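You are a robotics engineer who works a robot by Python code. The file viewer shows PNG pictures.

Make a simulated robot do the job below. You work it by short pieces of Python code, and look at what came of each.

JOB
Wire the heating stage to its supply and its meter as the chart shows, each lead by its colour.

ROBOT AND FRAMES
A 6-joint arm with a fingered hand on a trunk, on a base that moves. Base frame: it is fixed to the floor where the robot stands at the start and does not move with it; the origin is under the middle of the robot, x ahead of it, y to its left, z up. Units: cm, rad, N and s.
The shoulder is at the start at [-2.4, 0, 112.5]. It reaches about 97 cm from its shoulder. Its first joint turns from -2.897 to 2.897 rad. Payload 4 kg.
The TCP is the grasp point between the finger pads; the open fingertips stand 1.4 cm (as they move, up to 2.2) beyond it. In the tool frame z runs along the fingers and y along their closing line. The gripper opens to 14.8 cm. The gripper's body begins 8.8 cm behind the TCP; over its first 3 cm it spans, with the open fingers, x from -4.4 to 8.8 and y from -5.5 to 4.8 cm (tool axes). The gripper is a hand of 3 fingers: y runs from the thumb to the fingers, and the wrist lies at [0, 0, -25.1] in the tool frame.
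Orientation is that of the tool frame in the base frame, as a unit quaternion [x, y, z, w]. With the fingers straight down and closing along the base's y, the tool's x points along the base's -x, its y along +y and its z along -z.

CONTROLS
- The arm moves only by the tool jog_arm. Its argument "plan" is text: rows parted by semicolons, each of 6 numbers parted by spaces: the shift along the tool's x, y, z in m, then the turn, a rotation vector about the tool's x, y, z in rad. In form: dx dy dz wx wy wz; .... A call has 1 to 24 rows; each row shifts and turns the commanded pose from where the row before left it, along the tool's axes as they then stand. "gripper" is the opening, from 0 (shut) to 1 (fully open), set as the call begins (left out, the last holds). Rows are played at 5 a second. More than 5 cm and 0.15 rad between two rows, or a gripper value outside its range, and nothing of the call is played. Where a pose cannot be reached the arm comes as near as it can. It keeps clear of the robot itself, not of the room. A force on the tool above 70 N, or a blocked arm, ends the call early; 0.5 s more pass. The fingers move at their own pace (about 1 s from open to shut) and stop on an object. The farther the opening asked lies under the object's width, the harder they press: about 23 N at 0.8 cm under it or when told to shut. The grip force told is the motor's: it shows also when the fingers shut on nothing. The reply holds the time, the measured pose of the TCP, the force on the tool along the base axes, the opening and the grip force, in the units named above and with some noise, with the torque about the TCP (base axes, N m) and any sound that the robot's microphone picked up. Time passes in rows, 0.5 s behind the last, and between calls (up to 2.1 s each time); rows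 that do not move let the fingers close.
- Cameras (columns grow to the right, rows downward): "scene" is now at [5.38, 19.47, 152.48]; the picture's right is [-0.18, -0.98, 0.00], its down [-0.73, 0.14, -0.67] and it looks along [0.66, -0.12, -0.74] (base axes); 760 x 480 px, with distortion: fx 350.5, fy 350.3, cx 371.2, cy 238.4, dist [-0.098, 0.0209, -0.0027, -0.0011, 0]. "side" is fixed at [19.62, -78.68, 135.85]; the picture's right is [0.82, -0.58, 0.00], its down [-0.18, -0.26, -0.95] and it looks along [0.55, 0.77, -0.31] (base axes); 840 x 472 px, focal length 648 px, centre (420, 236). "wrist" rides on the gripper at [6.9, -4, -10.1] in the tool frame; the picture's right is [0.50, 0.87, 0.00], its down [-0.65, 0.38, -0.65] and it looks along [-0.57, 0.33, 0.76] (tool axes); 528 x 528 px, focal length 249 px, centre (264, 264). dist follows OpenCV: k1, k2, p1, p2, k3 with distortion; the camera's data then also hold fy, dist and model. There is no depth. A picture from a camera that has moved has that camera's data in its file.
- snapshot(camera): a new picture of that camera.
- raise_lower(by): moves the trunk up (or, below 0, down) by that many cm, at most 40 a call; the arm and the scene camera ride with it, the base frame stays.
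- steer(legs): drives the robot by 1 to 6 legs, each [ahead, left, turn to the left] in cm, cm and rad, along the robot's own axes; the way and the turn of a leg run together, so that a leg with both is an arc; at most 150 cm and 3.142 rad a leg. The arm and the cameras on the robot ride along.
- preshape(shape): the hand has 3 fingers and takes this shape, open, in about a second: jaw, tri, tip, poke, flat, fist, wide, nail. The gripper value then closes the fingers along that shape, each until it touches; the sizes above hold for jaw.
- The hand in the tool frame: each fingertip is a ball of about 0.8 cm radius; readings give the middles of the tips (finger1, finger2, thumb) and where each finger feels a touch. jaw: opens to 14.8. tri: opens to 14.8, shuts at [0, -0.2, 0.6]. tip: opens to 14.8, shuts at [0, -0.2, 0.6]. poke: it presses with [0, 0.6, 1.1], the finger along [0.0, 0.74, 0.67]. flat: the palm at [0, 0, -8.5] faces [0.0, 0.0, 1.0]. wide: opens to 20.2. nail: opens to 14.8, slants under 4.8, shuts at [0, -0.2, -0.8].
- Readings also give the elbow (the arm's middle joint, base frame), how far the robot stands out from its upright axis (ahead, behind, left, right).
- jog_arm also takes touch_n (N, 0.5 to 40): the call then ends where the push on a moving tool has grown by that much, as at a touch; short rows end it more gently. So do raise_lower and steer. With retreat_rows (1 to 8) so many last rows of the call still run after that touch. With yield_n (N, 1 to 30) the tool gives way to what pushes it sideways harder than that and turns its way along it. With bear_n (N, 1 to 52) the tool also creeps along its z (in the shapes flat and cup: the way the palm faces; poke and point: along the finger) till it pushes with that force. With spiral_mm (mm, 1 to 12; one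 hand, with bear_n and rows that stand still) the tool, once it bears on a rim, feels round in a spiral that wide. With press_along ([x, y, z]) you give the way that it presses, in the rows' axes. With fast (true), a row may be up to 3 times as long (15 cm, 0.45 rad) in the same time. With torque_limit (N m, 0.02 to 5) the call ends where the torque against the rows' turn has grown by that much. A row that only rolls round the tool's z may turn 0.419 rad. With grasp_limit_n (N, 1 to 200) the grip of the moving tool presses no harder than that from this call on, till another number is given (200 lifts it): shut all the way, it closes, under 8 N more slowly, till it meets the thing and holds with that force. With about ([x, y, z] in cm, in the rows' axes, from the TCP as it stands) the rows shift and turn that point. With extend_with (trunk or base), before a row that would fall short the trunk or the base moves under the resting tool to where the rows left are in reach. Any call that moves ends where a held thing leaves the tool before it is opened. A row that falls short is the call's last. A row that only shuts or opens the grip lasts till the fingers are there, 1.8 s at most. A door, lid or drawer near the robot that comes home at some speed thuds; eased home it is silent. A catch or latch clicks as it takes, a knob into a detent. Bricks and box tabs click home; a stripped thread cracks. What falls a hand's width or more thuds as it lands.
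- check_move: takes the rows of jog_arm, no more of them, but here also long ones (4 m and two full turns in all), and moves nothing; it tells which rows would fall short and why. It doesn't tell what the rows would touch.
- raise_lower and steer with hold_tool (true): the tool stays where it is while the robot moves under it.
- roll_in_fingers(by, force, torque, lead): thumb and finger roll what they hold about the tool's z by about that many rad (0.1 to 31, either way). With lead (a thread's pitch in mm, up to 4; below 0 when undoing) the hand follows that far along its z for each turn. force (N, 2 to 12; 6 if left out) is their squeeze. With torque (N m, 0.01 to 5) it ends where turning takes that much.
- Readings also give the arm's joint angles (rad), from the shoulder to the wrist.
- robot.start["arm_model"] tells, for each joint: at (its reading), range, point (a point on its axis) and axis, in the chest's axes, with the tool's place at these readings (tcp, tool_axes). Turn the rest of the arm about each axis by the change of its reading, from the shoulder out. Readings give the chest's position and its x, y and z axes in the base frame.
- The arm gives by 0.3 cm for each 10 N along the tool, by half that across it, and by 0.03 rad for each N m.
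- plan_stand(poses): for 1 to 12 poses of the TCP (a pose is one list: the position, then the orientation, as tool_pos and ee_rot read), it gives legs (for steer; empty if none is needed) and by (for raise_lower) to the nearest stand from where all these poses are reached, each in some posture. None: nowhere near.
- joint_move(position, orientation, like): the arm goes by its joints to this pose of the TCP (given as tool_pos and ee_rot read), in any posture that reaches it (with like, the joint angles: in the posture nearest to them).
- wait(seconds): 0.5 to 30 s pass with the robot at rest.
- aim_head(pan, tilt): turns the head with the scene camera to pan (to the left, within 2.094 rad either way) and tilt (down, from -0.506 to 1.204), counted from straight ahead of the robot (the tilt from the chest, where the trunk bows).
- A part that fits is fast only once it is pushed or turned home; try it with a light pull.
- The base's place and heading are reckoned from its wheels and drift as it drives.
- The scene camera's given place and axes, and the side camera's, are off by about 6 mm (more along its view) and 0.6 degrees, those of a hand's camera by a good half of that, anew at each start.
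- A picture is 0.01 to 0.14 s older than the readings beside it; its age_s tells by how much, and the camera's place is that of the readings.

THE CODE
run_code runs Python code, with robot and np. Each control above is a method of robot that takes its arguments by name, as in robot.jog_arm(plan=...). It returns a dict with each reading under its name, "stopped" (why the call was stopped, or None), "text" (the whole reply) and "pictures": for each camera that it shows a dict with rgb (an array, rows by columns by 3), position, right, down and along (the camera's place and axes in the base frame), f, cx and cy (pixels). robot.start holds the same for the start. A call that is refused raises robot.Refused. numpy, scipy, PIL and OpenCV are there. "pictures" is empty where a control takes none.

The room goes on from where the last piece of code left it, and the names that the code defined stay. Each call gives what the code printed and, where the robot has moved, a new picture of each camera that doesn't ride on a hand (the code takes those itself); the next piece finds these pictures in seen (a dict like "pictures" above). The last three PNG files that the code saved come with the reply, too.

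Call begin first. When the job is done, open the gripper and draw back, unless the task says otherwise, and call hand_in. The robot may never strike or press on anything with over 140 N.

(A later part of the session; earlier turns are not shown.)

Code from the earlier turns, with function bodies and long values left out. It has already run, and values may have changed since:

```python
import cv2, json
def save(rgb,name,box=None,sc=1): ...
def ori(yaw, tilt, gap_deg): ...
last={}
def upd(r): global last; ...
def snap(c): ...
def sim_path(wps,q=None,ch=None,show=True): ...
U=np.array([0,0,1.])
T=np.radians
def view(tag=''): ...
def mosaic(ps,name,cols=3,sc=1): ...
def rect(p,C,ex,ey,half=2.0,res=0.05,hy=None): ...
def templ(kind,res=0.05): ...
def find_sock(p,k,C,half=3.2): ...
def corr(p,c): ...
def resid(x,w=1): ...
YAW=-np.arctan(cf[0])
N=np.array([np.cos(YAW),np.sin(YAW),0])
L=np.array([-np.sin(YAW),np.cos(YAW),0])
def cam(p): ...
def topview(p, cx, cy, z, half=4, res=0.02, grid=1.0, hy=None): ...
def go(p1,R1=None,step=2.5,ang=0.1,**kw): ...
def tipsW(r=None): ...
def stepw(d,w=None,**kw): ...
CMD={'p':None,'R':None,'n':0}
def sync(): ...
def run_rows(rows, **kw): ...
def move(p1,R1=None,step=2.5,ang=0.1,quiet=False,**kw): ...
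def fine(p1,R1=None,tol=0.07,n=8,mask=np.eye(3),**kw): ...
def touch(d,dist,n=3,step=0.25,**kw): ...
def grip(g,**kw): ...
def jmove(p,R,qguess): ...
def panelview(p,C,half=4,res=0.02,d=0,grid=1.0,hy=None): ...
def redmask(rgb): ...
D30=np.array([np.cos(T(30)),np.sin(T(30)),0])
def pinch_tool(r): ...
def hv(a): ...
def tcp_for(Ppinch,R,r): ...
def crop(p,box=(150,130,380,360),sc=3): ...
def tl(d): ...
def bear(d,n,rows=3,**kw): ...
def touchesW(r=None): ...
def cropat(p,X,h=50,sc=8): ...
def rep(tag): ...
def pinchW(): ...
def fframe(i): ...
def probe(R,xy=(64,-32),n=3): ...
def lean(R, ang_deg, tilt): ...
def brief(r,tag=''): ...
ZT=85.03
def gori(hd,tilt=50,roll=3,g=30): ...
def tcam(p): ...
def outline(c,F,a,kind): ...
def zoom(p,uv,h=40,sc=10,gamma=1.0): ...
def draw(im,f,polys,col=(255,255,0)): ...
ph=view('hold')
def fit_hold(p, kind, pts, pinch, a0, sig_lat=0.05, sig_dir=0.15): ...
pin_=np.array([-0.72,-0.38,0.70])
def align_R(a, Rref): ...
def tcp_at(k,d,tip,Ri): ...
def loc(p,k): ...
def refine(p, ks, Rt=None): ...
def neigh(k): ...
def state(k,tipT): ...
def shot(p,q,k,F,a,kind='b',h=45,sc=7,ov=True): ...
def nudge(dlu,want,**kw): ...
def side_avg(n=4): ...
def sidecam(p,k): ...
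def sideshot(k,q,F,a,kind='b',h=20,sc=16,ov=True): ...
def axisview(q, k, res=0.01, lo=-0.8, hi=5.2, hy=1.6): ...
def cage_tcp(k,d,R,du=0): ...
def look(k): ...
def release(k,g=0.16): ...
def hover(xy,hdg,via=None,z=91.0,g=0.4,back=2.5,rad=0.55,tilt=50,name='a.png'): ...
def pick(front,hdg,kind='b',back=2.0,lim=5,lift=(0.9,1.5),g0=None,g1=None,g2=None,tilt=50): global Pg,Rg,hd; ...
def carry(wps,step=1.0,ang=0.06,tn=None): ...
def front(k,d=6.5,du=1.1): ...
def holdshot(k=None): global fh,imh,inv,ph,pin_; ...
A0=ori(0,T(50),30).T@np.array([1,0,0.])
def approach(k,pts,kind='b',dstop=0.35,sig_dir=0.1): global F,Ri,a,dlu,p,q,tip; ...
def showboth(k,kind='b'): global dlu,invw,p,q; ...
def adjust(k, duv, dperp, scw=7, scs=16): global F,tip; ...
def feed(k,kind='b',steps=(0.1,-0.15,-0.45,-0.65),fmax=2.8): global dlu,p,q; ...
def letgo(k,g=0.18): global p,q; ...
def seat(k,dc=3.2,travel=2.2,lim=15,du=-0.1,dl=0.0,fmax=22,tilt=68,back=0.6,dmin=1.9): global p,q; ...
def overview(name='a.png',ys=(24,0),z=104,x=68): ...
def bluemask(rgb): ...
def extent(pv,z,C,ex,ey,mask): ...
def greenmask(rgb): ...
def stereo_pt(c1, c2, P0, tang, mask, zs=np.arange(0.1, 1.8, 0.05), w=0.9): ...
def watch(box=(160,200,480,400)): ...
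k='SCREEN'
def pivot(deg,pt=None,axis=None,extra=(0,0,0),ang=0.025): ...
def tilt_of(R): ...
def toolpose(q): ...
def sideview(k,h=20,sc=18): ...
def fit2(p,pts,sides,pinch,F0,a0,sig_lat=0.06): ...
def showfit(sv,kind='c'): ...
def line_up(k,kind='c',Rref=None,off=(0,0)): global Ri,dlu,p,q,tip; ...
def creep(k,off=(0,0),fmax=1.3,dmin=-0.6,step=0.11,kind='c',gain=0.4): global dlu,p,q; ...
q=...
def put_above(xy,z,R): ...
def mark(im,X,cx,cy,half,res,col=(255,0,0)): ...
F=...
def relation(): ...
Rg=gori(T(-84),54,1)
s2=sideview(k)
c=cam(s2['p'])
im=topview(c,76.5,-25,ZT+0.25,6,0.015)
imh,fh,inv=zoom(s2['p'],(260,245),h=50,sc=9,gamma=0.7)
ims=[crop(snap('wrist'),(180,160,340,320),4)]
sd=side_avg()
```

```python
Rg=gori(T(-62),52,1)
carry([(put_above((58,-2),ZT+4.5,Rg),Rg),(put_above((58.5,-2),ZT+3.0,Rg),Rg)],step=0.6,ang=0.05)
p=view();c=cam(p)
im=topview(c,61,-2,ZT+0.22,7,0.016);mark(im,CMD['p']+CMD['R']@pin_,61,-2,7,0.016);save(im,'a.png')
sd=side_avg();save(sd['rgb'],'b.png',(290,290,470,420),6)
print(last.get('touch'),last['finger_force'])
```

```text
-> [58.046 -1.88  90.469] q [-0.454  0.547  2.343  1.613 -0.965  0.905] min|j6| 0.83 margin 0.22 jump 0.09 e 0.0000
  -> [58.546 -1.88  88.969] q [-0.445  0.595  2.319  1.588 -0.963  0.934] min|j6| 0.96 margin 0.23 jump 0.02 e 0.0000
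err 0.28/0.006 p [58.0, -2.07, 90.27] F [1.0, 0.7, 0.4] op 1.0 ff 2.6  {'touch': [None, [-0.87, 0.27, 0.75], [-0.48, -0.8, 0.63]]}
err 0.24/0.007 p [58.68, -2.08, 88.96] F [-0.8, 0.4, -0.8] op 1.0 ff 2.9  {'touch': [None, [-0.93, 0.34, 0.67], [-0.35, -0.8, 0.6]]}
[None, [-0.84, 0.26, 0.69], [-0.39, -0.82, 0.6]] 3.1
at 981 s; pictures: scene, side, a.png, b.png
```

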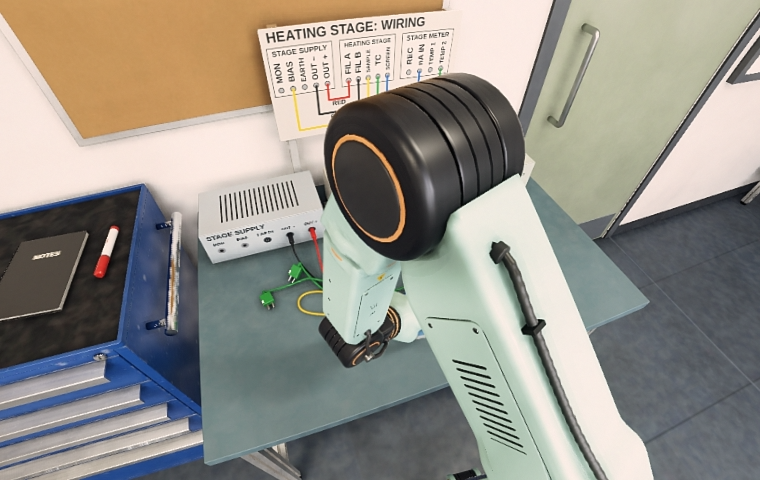

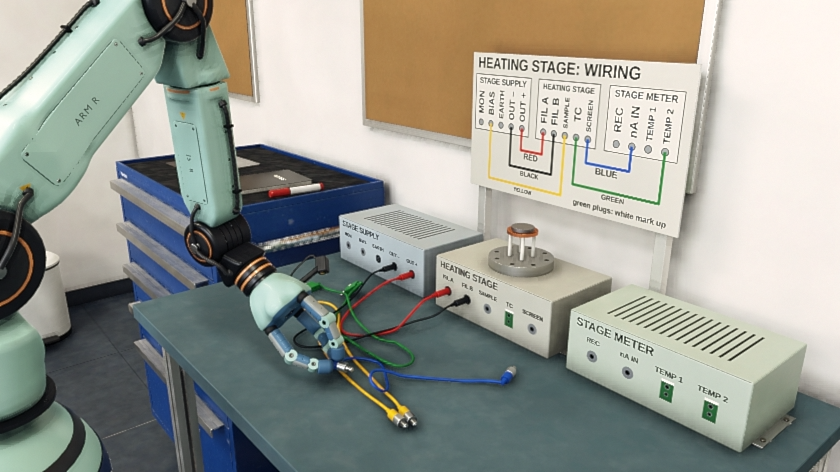

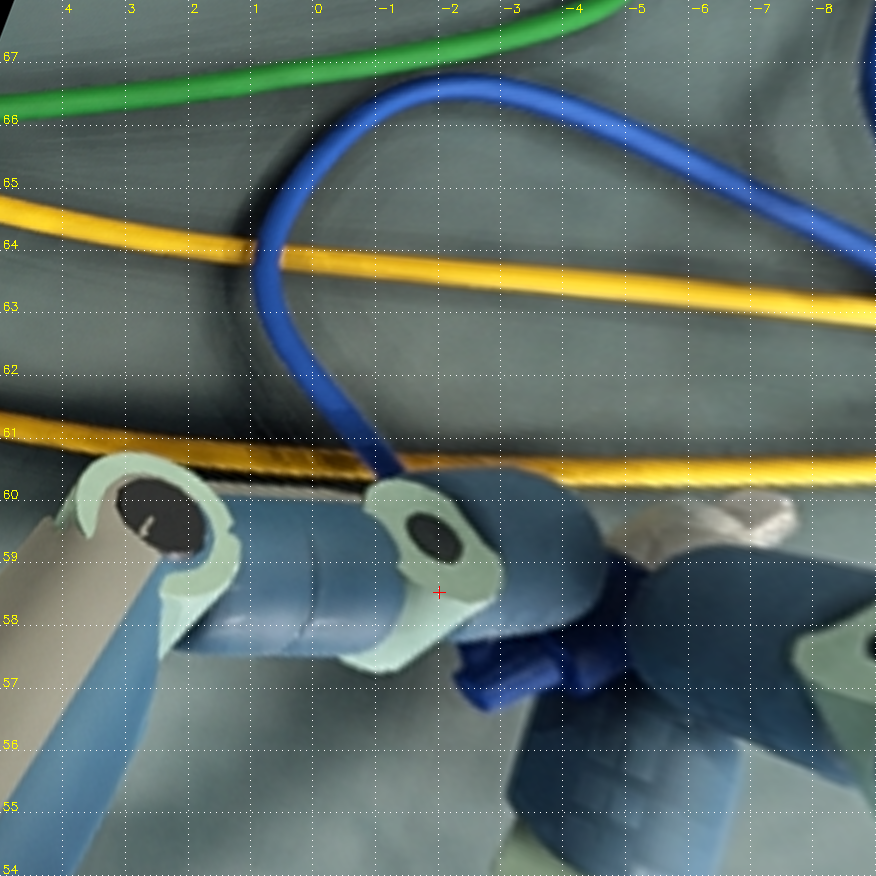

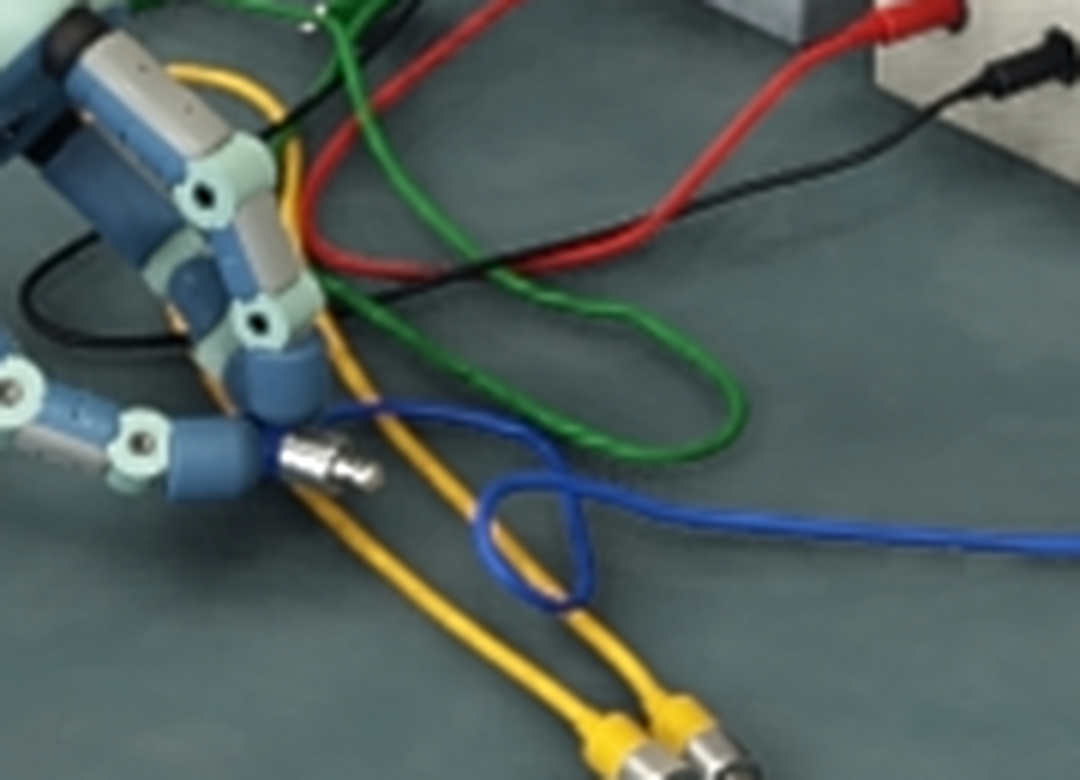

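```python
move(put_above((60.5,-2.1),ZT+2.3,Rg),Rg,step=0.3,quiet=True)
p=view();c=cam(p)
im=topview(c,61,-2,ZT+0.22,5,0.0156)[:640,:640];mark(im,CMD['p']+CMD['R']@pin_,61,-2,5,0.0156)
move(CMD['p']+np.array([0,0,-0.9]),step=0.3,quiet=True)
run_rows([[0]*6]*8,bear_n=2.0,press_along=tl(-U));rep('on cord')
ims=[im,crop(snap('wrist'),(180,160,340,320),4)]
run_rows([[0]*6]*8,bear_n=4,press_along=tl(-U),grasp_limit_n=1);rep('limit 1')
ims.append(crop(snap('wrist'),(180,160,340,320),4))
run_rows([[0]*6]*8,bear_n=7,press_along=tl(-U));rep('down')
ims.append(crop(snap('wrist'),(180,160,340,320),4))
mosaic(ims,'a.png',2)
```

```text
on cord z 87.06 op 0.97 ff 2.8 F [0.59, -0.14, 1.05] 
    tips [[0.74, 0.34, 0.45], [-1.01, 0.86, 0.53], [-0.03, -1.32, 0.62]] 
    touch [None, [-0.81, 0.3, 0.76], [-0.26, -0.76, 0.63]] 
    W [None, [60.08, -2.55, 86.14], [61.07, -1.87, 86.21]] tipz [87.423 86.356 86.163]
limit 1 z 87.21 op 0.98 ff 1.3 F [-0.05, 0.31, 3.11] 
    tips [[1.01, 0.5, 0.48], [-1.01, 0.86, 0.53], [-0.03, -1.32, 0.62]] 
    touch [None, [-0.97, 0.21, 0.77], [-0.27, -0.79, 0.71]] 
    W [None, [59.98, -2.42, 86.14], [61.05, -1.86, 86.29]] tipz [87.802 86.506 86.313]
down z 86.70 op 0.99 ff 1.1 F [0.56, 0.37, 5.23] 
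    tips [[0.99, 0.6, 0.49], [-1.12, 0.95, 0.63], [0.01, -1.23, 0.62]] 
    touch [[0.6, 0.23, 1.02], [-0.87, 0.33, 0.53], [-0.13, -0.88, 0.59]] 
    W [[61.13, -3.01, 86.58], [59.88, -2.39, 85.89], [61.16, -1.78, 85.92]] tipz [87.311 85.886 85.87 ]
at 991 s; pictures: scene, side, a.png
```

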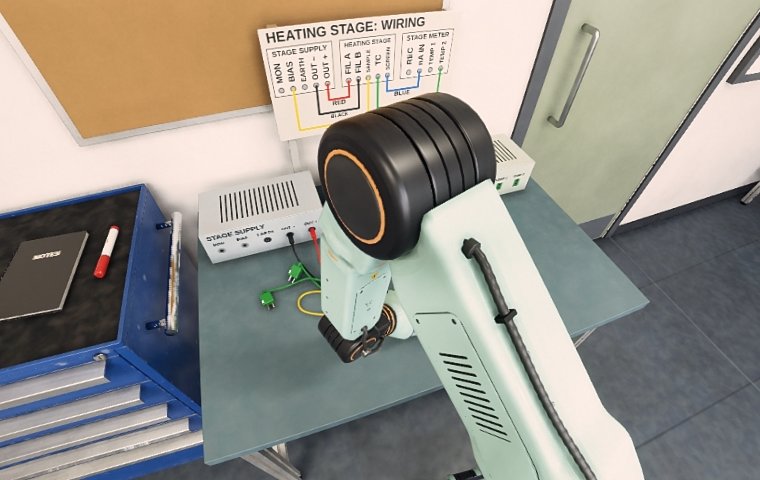

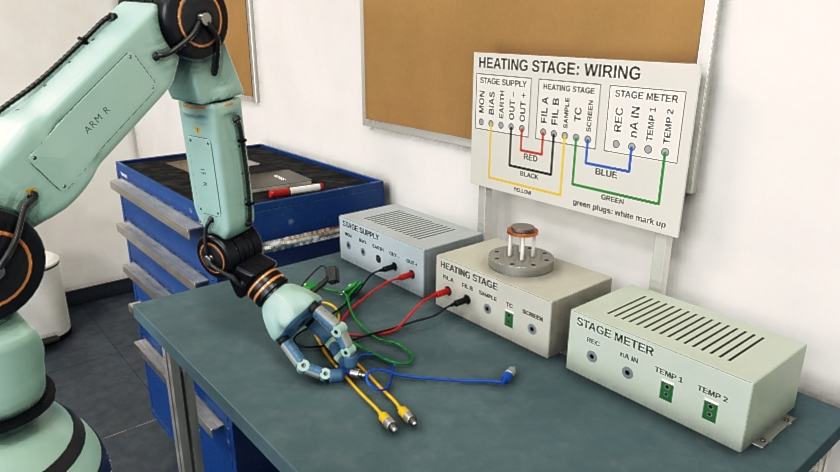

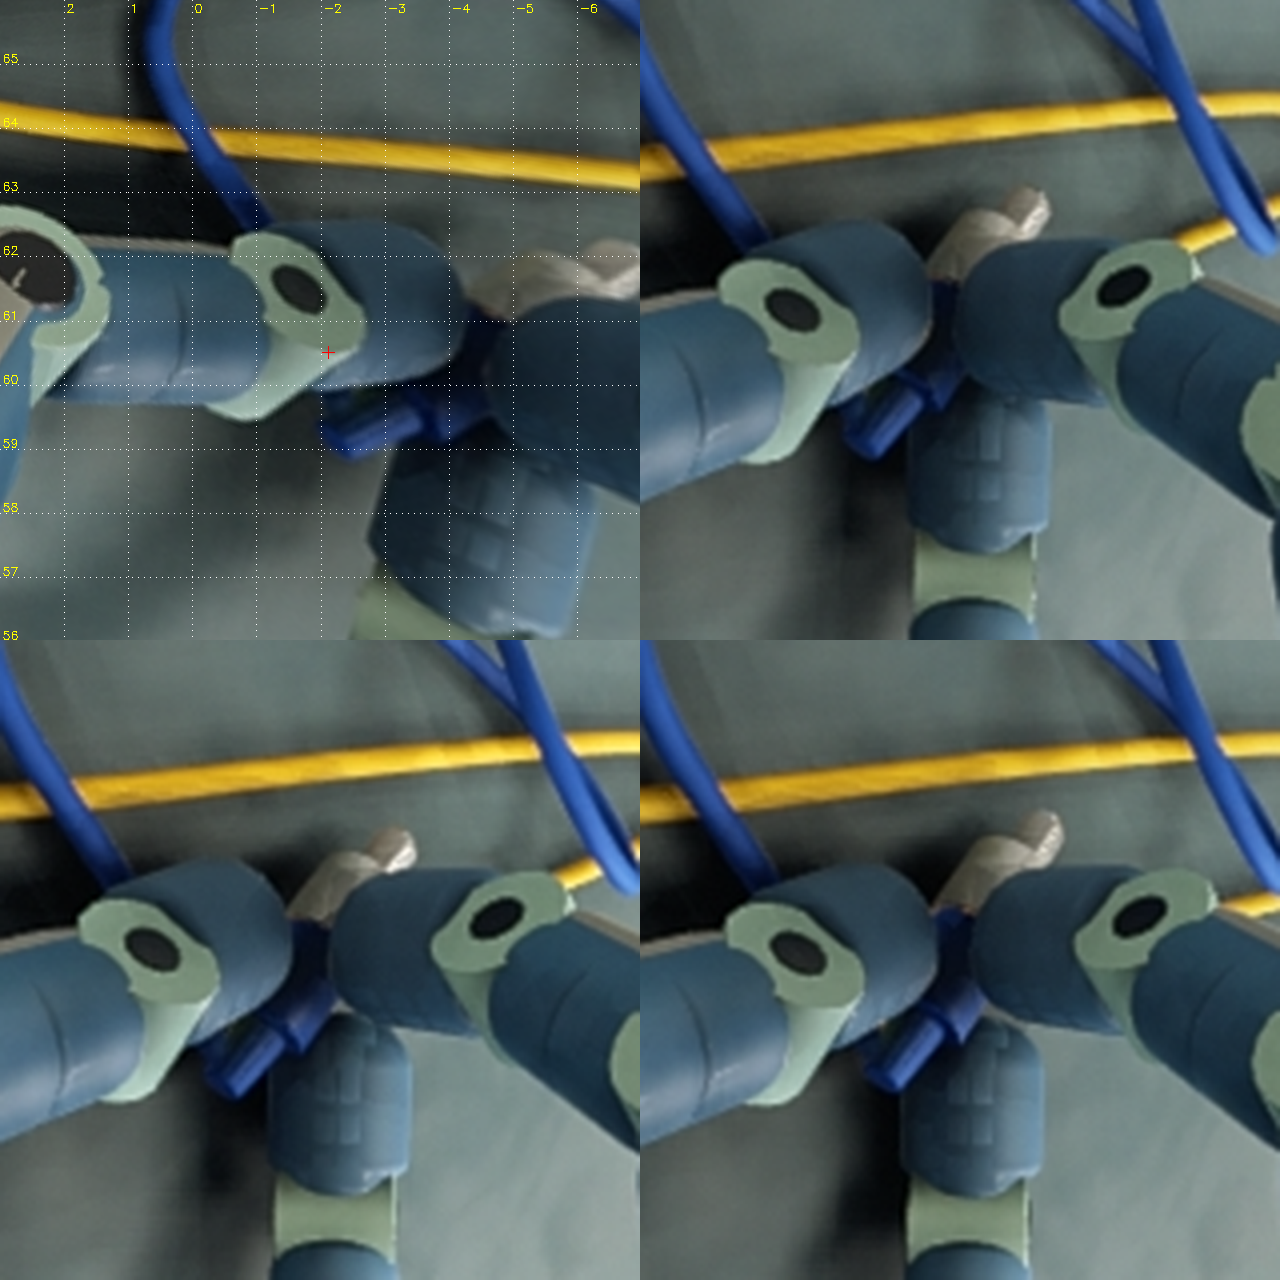

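```python
run_rows([[0]*6]*5,bear_n=9,press_along=tl(-U));rep('down')
ims=[crop(snap('wrist'),(180,160,340,320),4)]
run_rows([[0]*6]*8,gripper=0.0,grasp_limit_n=10,bear_n=6,press_along=tl(-U));rep('tight')
ims.append(crop(snap('wrist'),(180,160,340,320),4))
for h in (0.7,1.0):
    move(CMD['p']+U*h,step=0.2,quiet=True);rep('lift');ims.append(crop(snap('wrist'),(180,160,340,320),4))
mosaic(ims,'a.png',2)
```

```text
down z 86.77 op 1.00 ff 1.2 F [1.06, 0.57, 7.75] 
    tips [[0.99, 0.6, 0.49], [-1.12, 0.95, 0.63], [-0.07, -1.22, 0.51]] 
    touch [[0.73, 0.26, 1.09], [-0.8, 0.37, 0.48], [-0.12, -0.82, 0.68]] 
    W [[61.33, -3.05, 86.71], [59.99, -2.34, 86.05], [61.27, -1.82, 85.97]] tipz [87.381 85.954 85.957]
tight z 86.63 op 0.95 ff 9.9 F [1.84, -0.27, 4.66] 
    tips [[0.75, 0.44, 0.4], [-0.92, 0.97, 0.51], [-0.01, -1.11, 0.53]] 
    touch [[0.37, 0.37, 0.83], [-0.68, 0.44, 0.49], [-0.24, -0.71, 0.52]] 
    W [[60.88, -2.81, 86.52], [59.99, -2.37, 86.02], [61.02, -1.72, 85.88]] tipz [87.071 86.038 85.884]
lift z 87.25 op 1.02 ff 6.7 F [0.05, -0.38, 0.09] 
    tips [[0.75, 0.44, 0.4], [-0.92, 0.97, 0.51], [-0.01, -1.11, 0.53]] 
    touch [[0.39, 0.39, 1.02], [-0.64, 0.4, 0.5], [-0.16, -0.76, 0.48]] 
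    W [[60.88, -3.04, 87.04], [59.98, -2.44, 86.65], [61.02, -1.75, 86.56]] tipz [87.69  86.661 86.502]
lift z 88.16 op 1.02 ff 6.6 F [-0.32, 0.2, 0.22] 
    tips [[0.75, 0.44, 0.4], [-0.92, 0.97, 0.51], [-0.01, -1.11, 0.53]] 
    touch [[0.42, 0.21, 0.97], [-0.75, 0.51, 0.53], [-0.19, -0.67, 0.49]] 
    W [[61.07, -2.89, 87.93], [59.92, -2.51, 87.5], [61.02, -1.81, 87.48]] tipz [88.6   87.571 87.412]
at 998 s; pictures: scene, side, a.png
```

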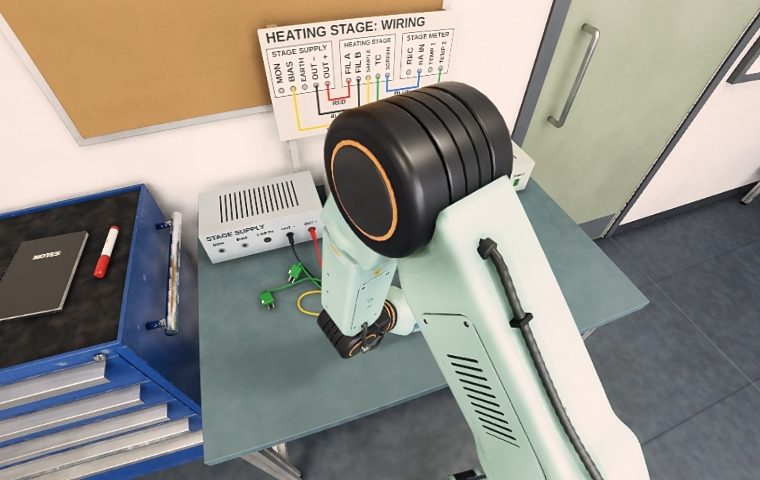

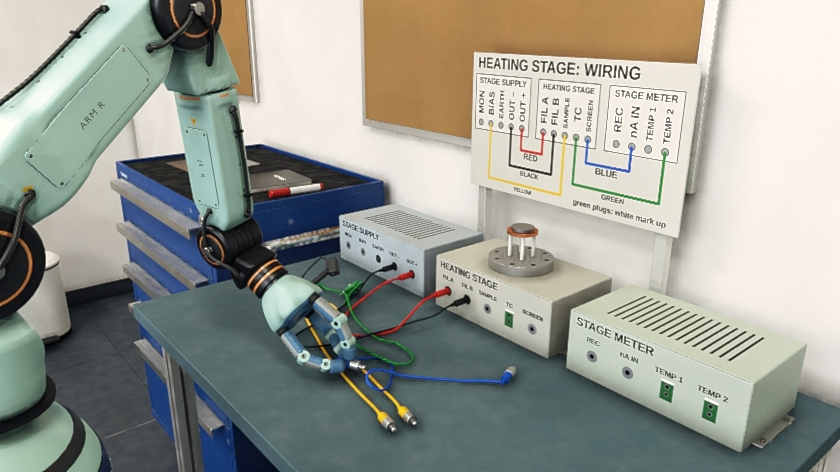

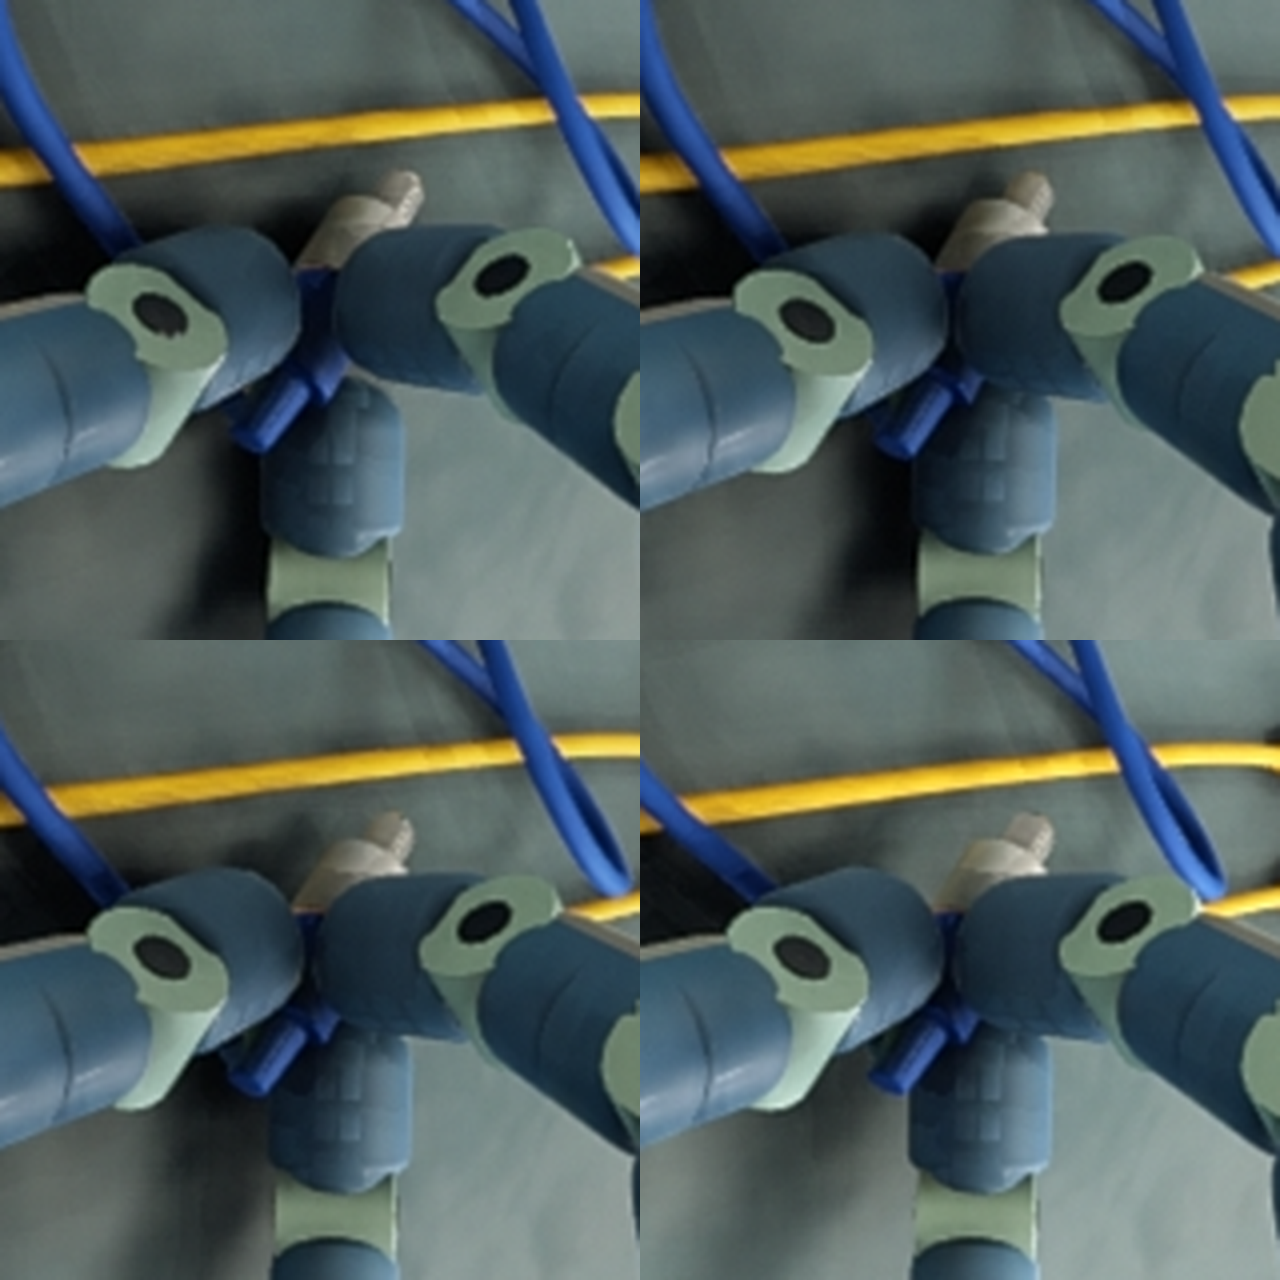

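```python
carry([(np.array([61,-3,92.]),Rg),(np.array([71,-9,91.5]),gori(T(-40),56,2)),(front(k,10.5,0.0)+L*2,gori(T(-15),60,2))],step=0.7,ang=0.05)
holdshot()
s1=sideview(k)
mosaic([s1['im'],s1['raw']],'a.png',2)
```

```text
-> [61. -3. 92.] q [-0.395  0.517  2.281  1.621 -0.952  0.792] min|j6| 0.95 margin 0.28 jump 0.04 e 0.0000
  -> [71.  -9.  91.5] q [-0.103  0.568  2.252  0.891 -0.86   0.901] min|j6| 0.86 margin 0.28 jump 0.10 e 0.0000
  -> [ 78.25  -11.513  89.003] q [ 0.156  0.702  2.134  0.085 -0.873  1.094] min|j6| 0.86 margin 0.32 jump 0.10 e 0.0000
err 0.20/0.008 p [60.91, -3.16, 91.92] F [-0.6, -0.4, -0.6] op 1.02 ff 7.4  {'touch': [[0.43, 0.23, 1.06], [-0.72, 0.4, 0.55], [-0.15, -0.6, 0.42]]}
err 0.14/0.006 p [70.99, -9.09, 91.39] F [0.4, 0.1, -0.4] op 1.02 ff 7.8  {'touch': [[0.4, 0.29, 1.03], [-0.71, 0.4, 0.57], [-0.2, -0.74, 0.5]]}
err 0.16/0.005 p [78.37, -11.61, 88.95] F [0.5, -0.4, -0.3] op 1.02 ff 6.8  {'touch': [[0.38, 0.38, 0.98], [-0.64, 0.41, 0.5], [-0.17, -0.72, 0.42]]}
pinch [-0.425 -0.153  0.48 ] ff 7.5 [[0.4, 0.26, 1.0], [-0.68, 0.42, 0.49], [-0.16, -0.79, 0.49]]
['TC', 'SCREEN', 'REC', 'nA'] [-0.006  0.036 -0.05 ]
at 1009 s; pictures: scene, side, b.png, a.png
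```

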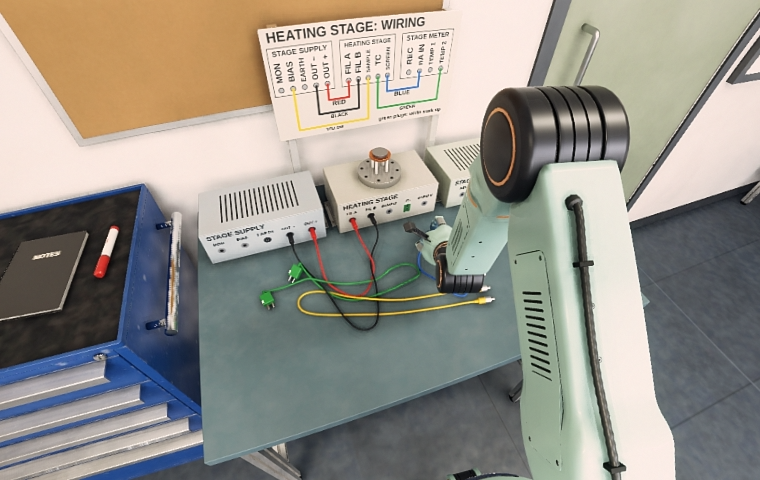

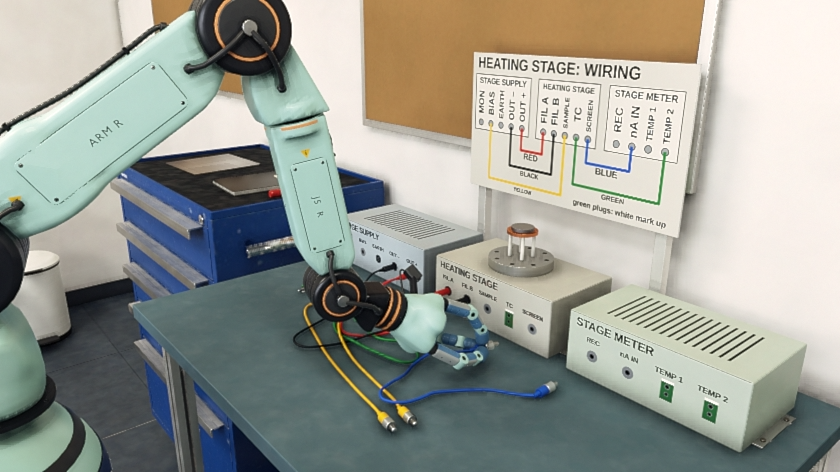

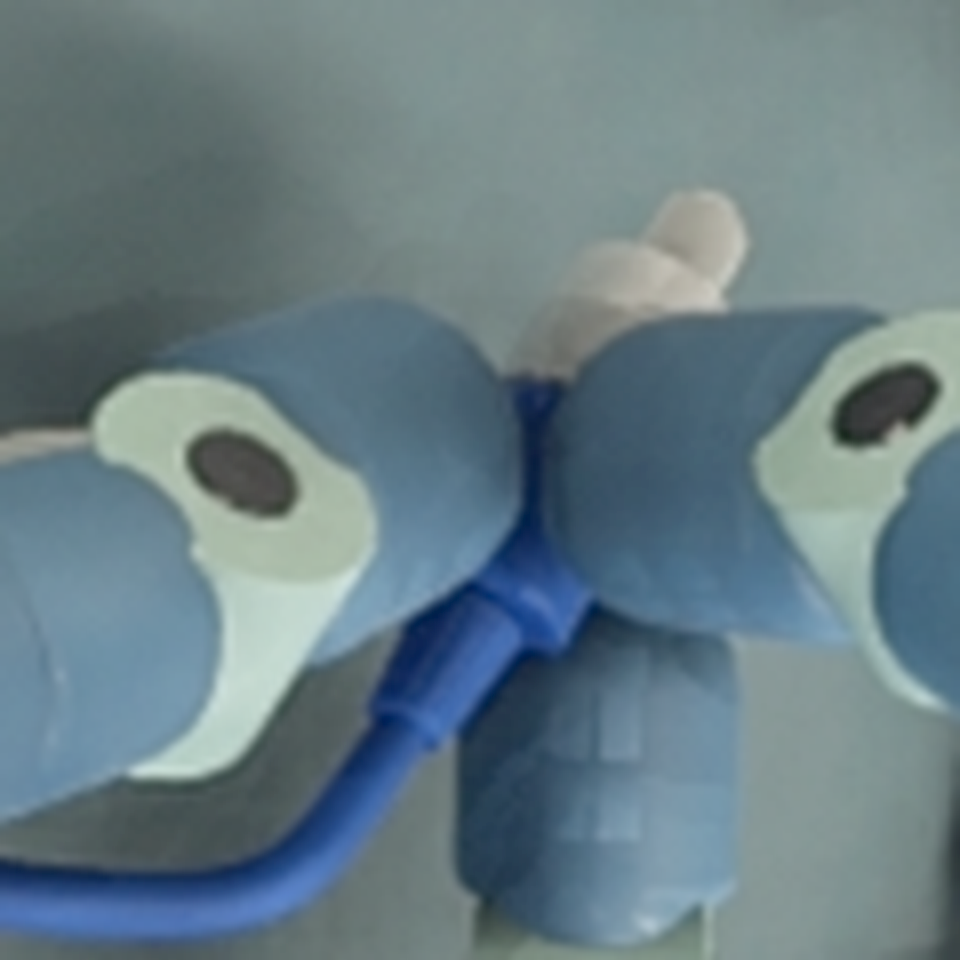

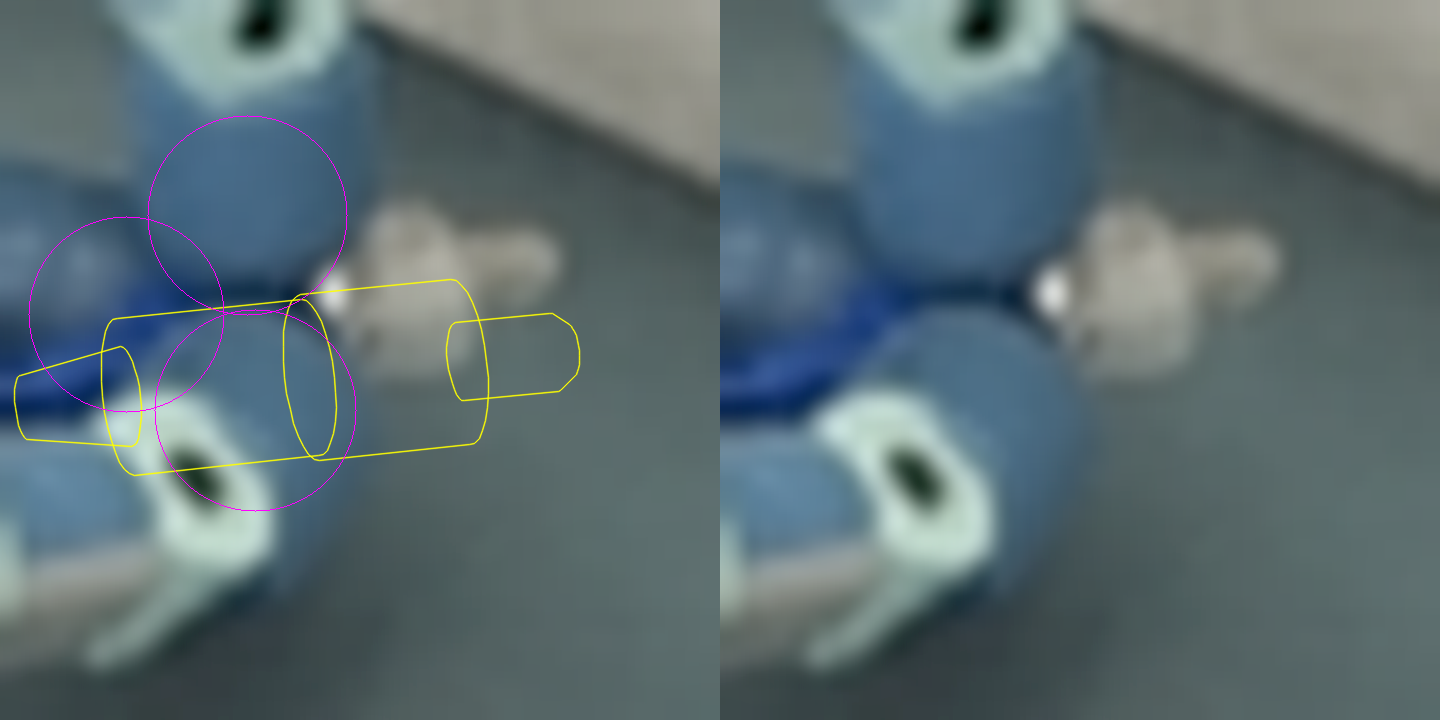

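```python
F,a=fit2(ph,[(0.85,inv((703,235))),(-3.0,inv((490,612))),(-3.9,inv((405,725)))],[(s1,[(0.55,(510,268)),(-0.2,(422,290))])],pin_+0.2*D30,F,A0,sig_lat=0.08)
relation();showfit(s1)
import shutil;shutil.copy('a.png','b.png')
line_up(k,Rref=ori(YAW,T(58),30))
im0=shot(p,q,k,F,a,'c')[0]
creep(k,fmax=4,step=0.12)
mosaic([im0,shot(p,q,k,F,a,'c')[0]],'a.png',2)
```

```text
fit F [0.822 0.393 2.596] a [0.442 0.227 0.868] dev deg [-1.426 10.348] alpha 29.8 res [ 1.1 -0.6 -2.5  1.   2.  -0.4 -0.7 -0.9 -0.1  0.4  1.1 -0.3 -0.1  0.5]
s -1.93 up 1.06 lat 0.03
s -2.45 up -0.02 lat 1.31
s -2.48 up -0.35 lat -1.03
  -> [ 81.684 -13.266  89.502] q [ 0.322  0.74   1.981 -0.485 -0.8    1.248] min|j6| 0.80 margin 0.45 jump 0.10 e 0.0000
  -> [ 83.579 -13.124  89.502] q [ 0.307  0.759  1.919 -0.485 -0.759  1.268] min|j6| 0.76 margin 0.62 jump 0.03 e 0.0000
err 0.14/0.002 p [81.8, -13.33, 89.47] F [-0.6, 0.7, 0.1] op 1.02 ff 7.4  {'touch': [[0.14, 0.1, 0.73], [-0.71, 0.49, 0.53], [-0.27, -0.8, 0.48]]}
err 0.25/0.002 p [83.62, -12.98, 89.3] F [-1.4, -0.1, -0.4] op 1.02 ff 7.1  {'touch': [[0.16, 0.1, 0.69], [-0.69, 0.41, 0.48], [-0.17, -0.77, 0.47]]}
tip d,l,u [ 1.536  0.149 -0.161] socks ['TC', 'SCREEN'] F [-0.26, 0.12, -0.11] ff 7.2 touch [[0.18, 0.1, 0.68], [-0.77, 0.49, 0.5], [-0.23, -0.73, 0.42]]
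tip d,l,u [ 0.732 -0.078  0.147] socks ['TC', 'SCREEN'] F [-0.02, -0.11, 0.29] ff 7.2 touch [[0.19, 0.04, 0.67], [-0.69, 0.37, 0.47], [-0.22, -0.82, 0.58]]
tip d,l,u [ 0.51  -0.002  0.096] socks ['TC'] F [-0.48, -0.19, 0.09] ff 7.4 touch [[0.19, 0.08, 0.73], [-0.6, 0.39, 0.53], [-0.15, -0.83, 0.62]]
  d,l,u [ 0.277 -0.012 -0.015] F n,l,u [ 0.01 -0.14 -0.13] 
  d,l,u [ 0.144  0.049 -0.011] F n,l,u [-0.23 -0.36 -0.02] 
  d,l,u [ 0.053 -0.027 -0.044] F n,l,u [-2.72 -0.27  0.64] 
  d,l,u [ 0.054 -0.027 -0.039] F n,l,u [-2.99  0.22  0.31] 
  d,l,u [ 0.029 -0.035 -0.007] F n,l,u [-6.3   0.07  0.65]
at 1020 s; pictures: scene, side, b.png, a.png
```

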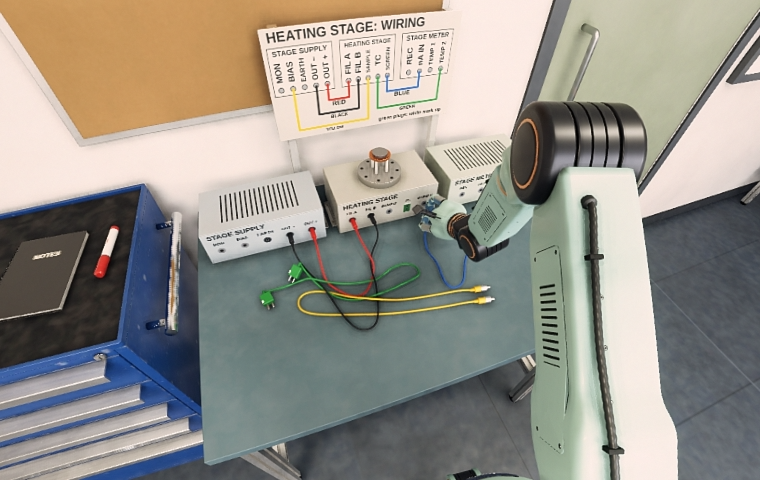

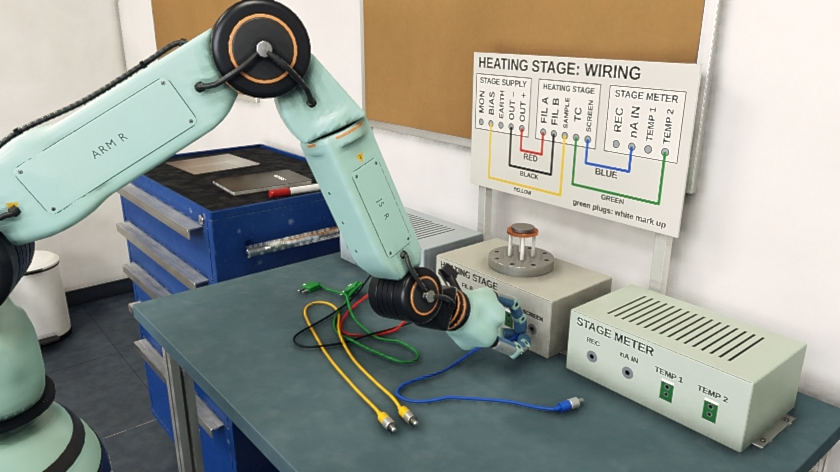

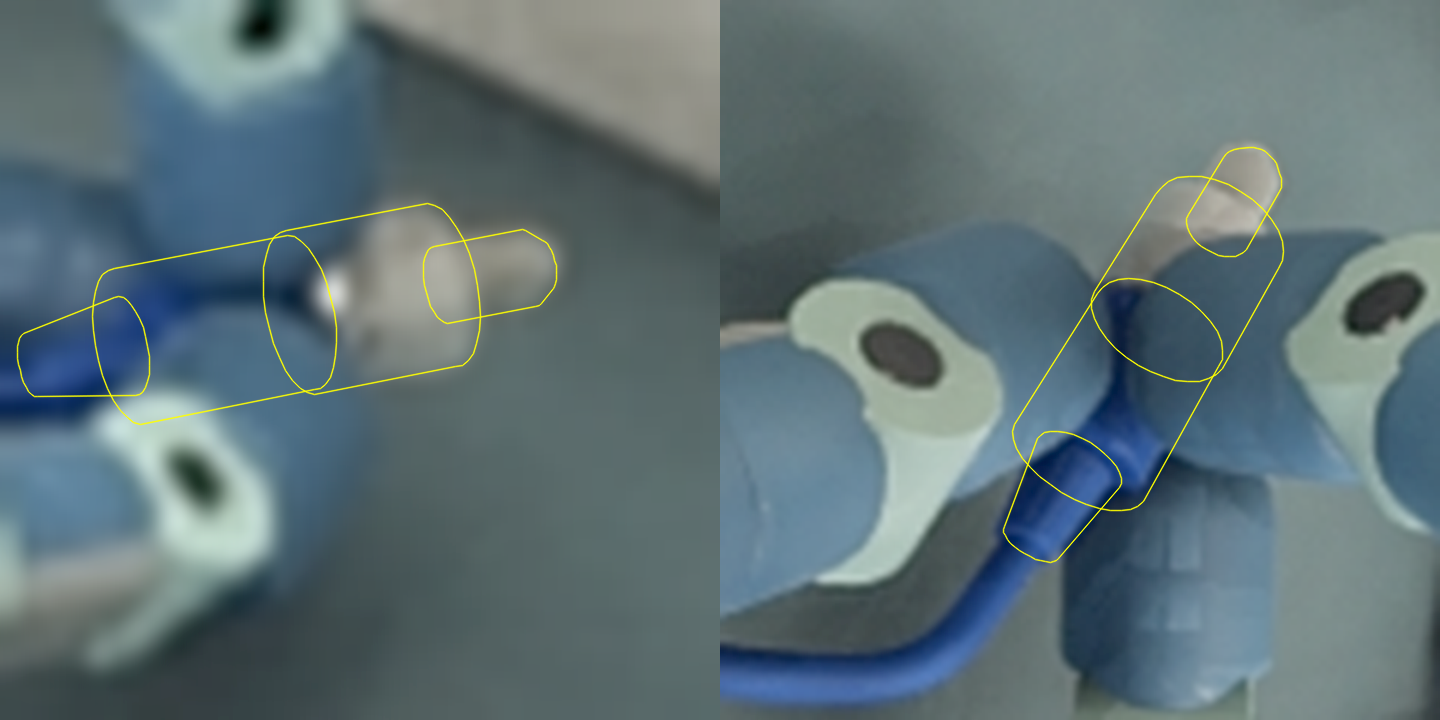

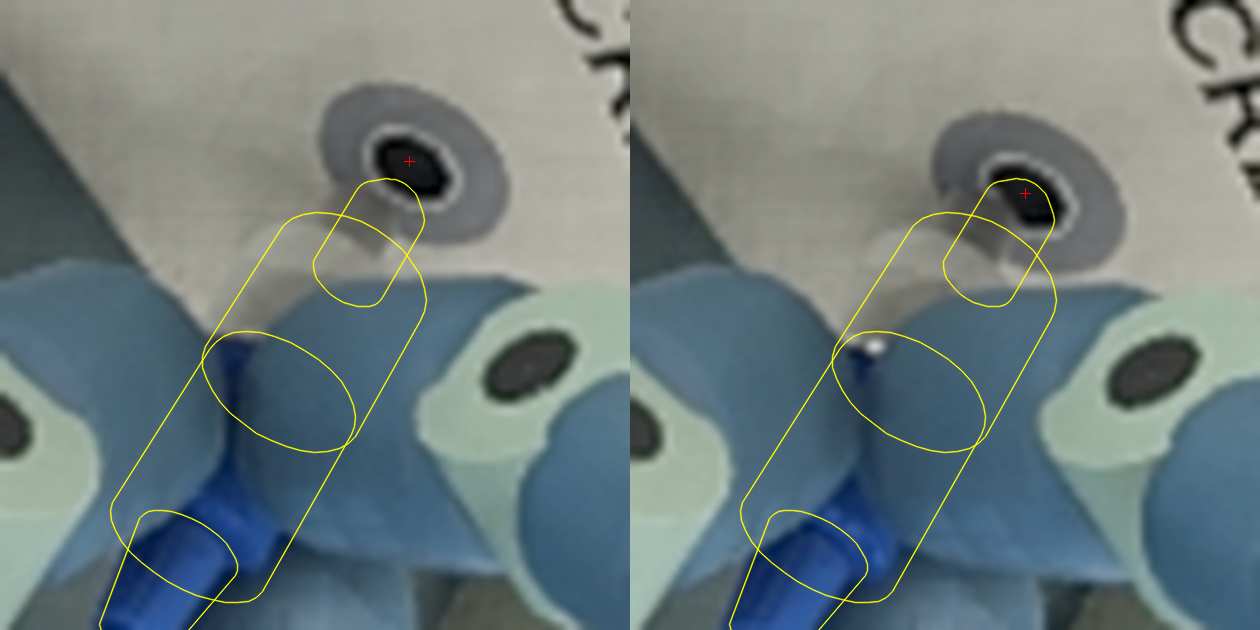

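```python
move(CMD['p']-N*1.0,step=0.2,quiet=True)
move(front(k,10.5,0.0)+L*2,gori(T(-10),66,0),step=0.5,ang=0.03)
grip(0.0,grasp_limit_n=18)
upd(robot.wait(seconds=2))
holdshot()
s1=sideview(k)
mosaic([s1['im'],s1['raw']],'a.png',2)
```

```text
err 0.16/0.006 p [78.28, -11.59, 88.87] F [-0.1, 0.4, -0.8] op 0.94 ff 6.8  {'touch': [[0.06, 0.11, 0.66], [-0.76, 0.34, 0.59], [-0.21, -0.81, 0.63]]}
grip p [78.3, -11.59, 88.87] F [0.4, -0.2, -0.2] op 0.95 ff 12.5  {'mean force': [-0.23, -0.56, -0.01], 'touch': [None, [-0.61, 0.31, 0.86], [-0.32, -0.69, 0.52]]}
   tips [[0.41, 0.14, 0.16], [-0.64, 0.92, 0.37], [-0.04, -1.17, 0.49]]
pinch None ff 17.7 None
['TC', 'SCREEN', 'REC'] [0.062 0.013 0.08 ]
at 1030 s; pictures: scene, side, b.png, a.png
```

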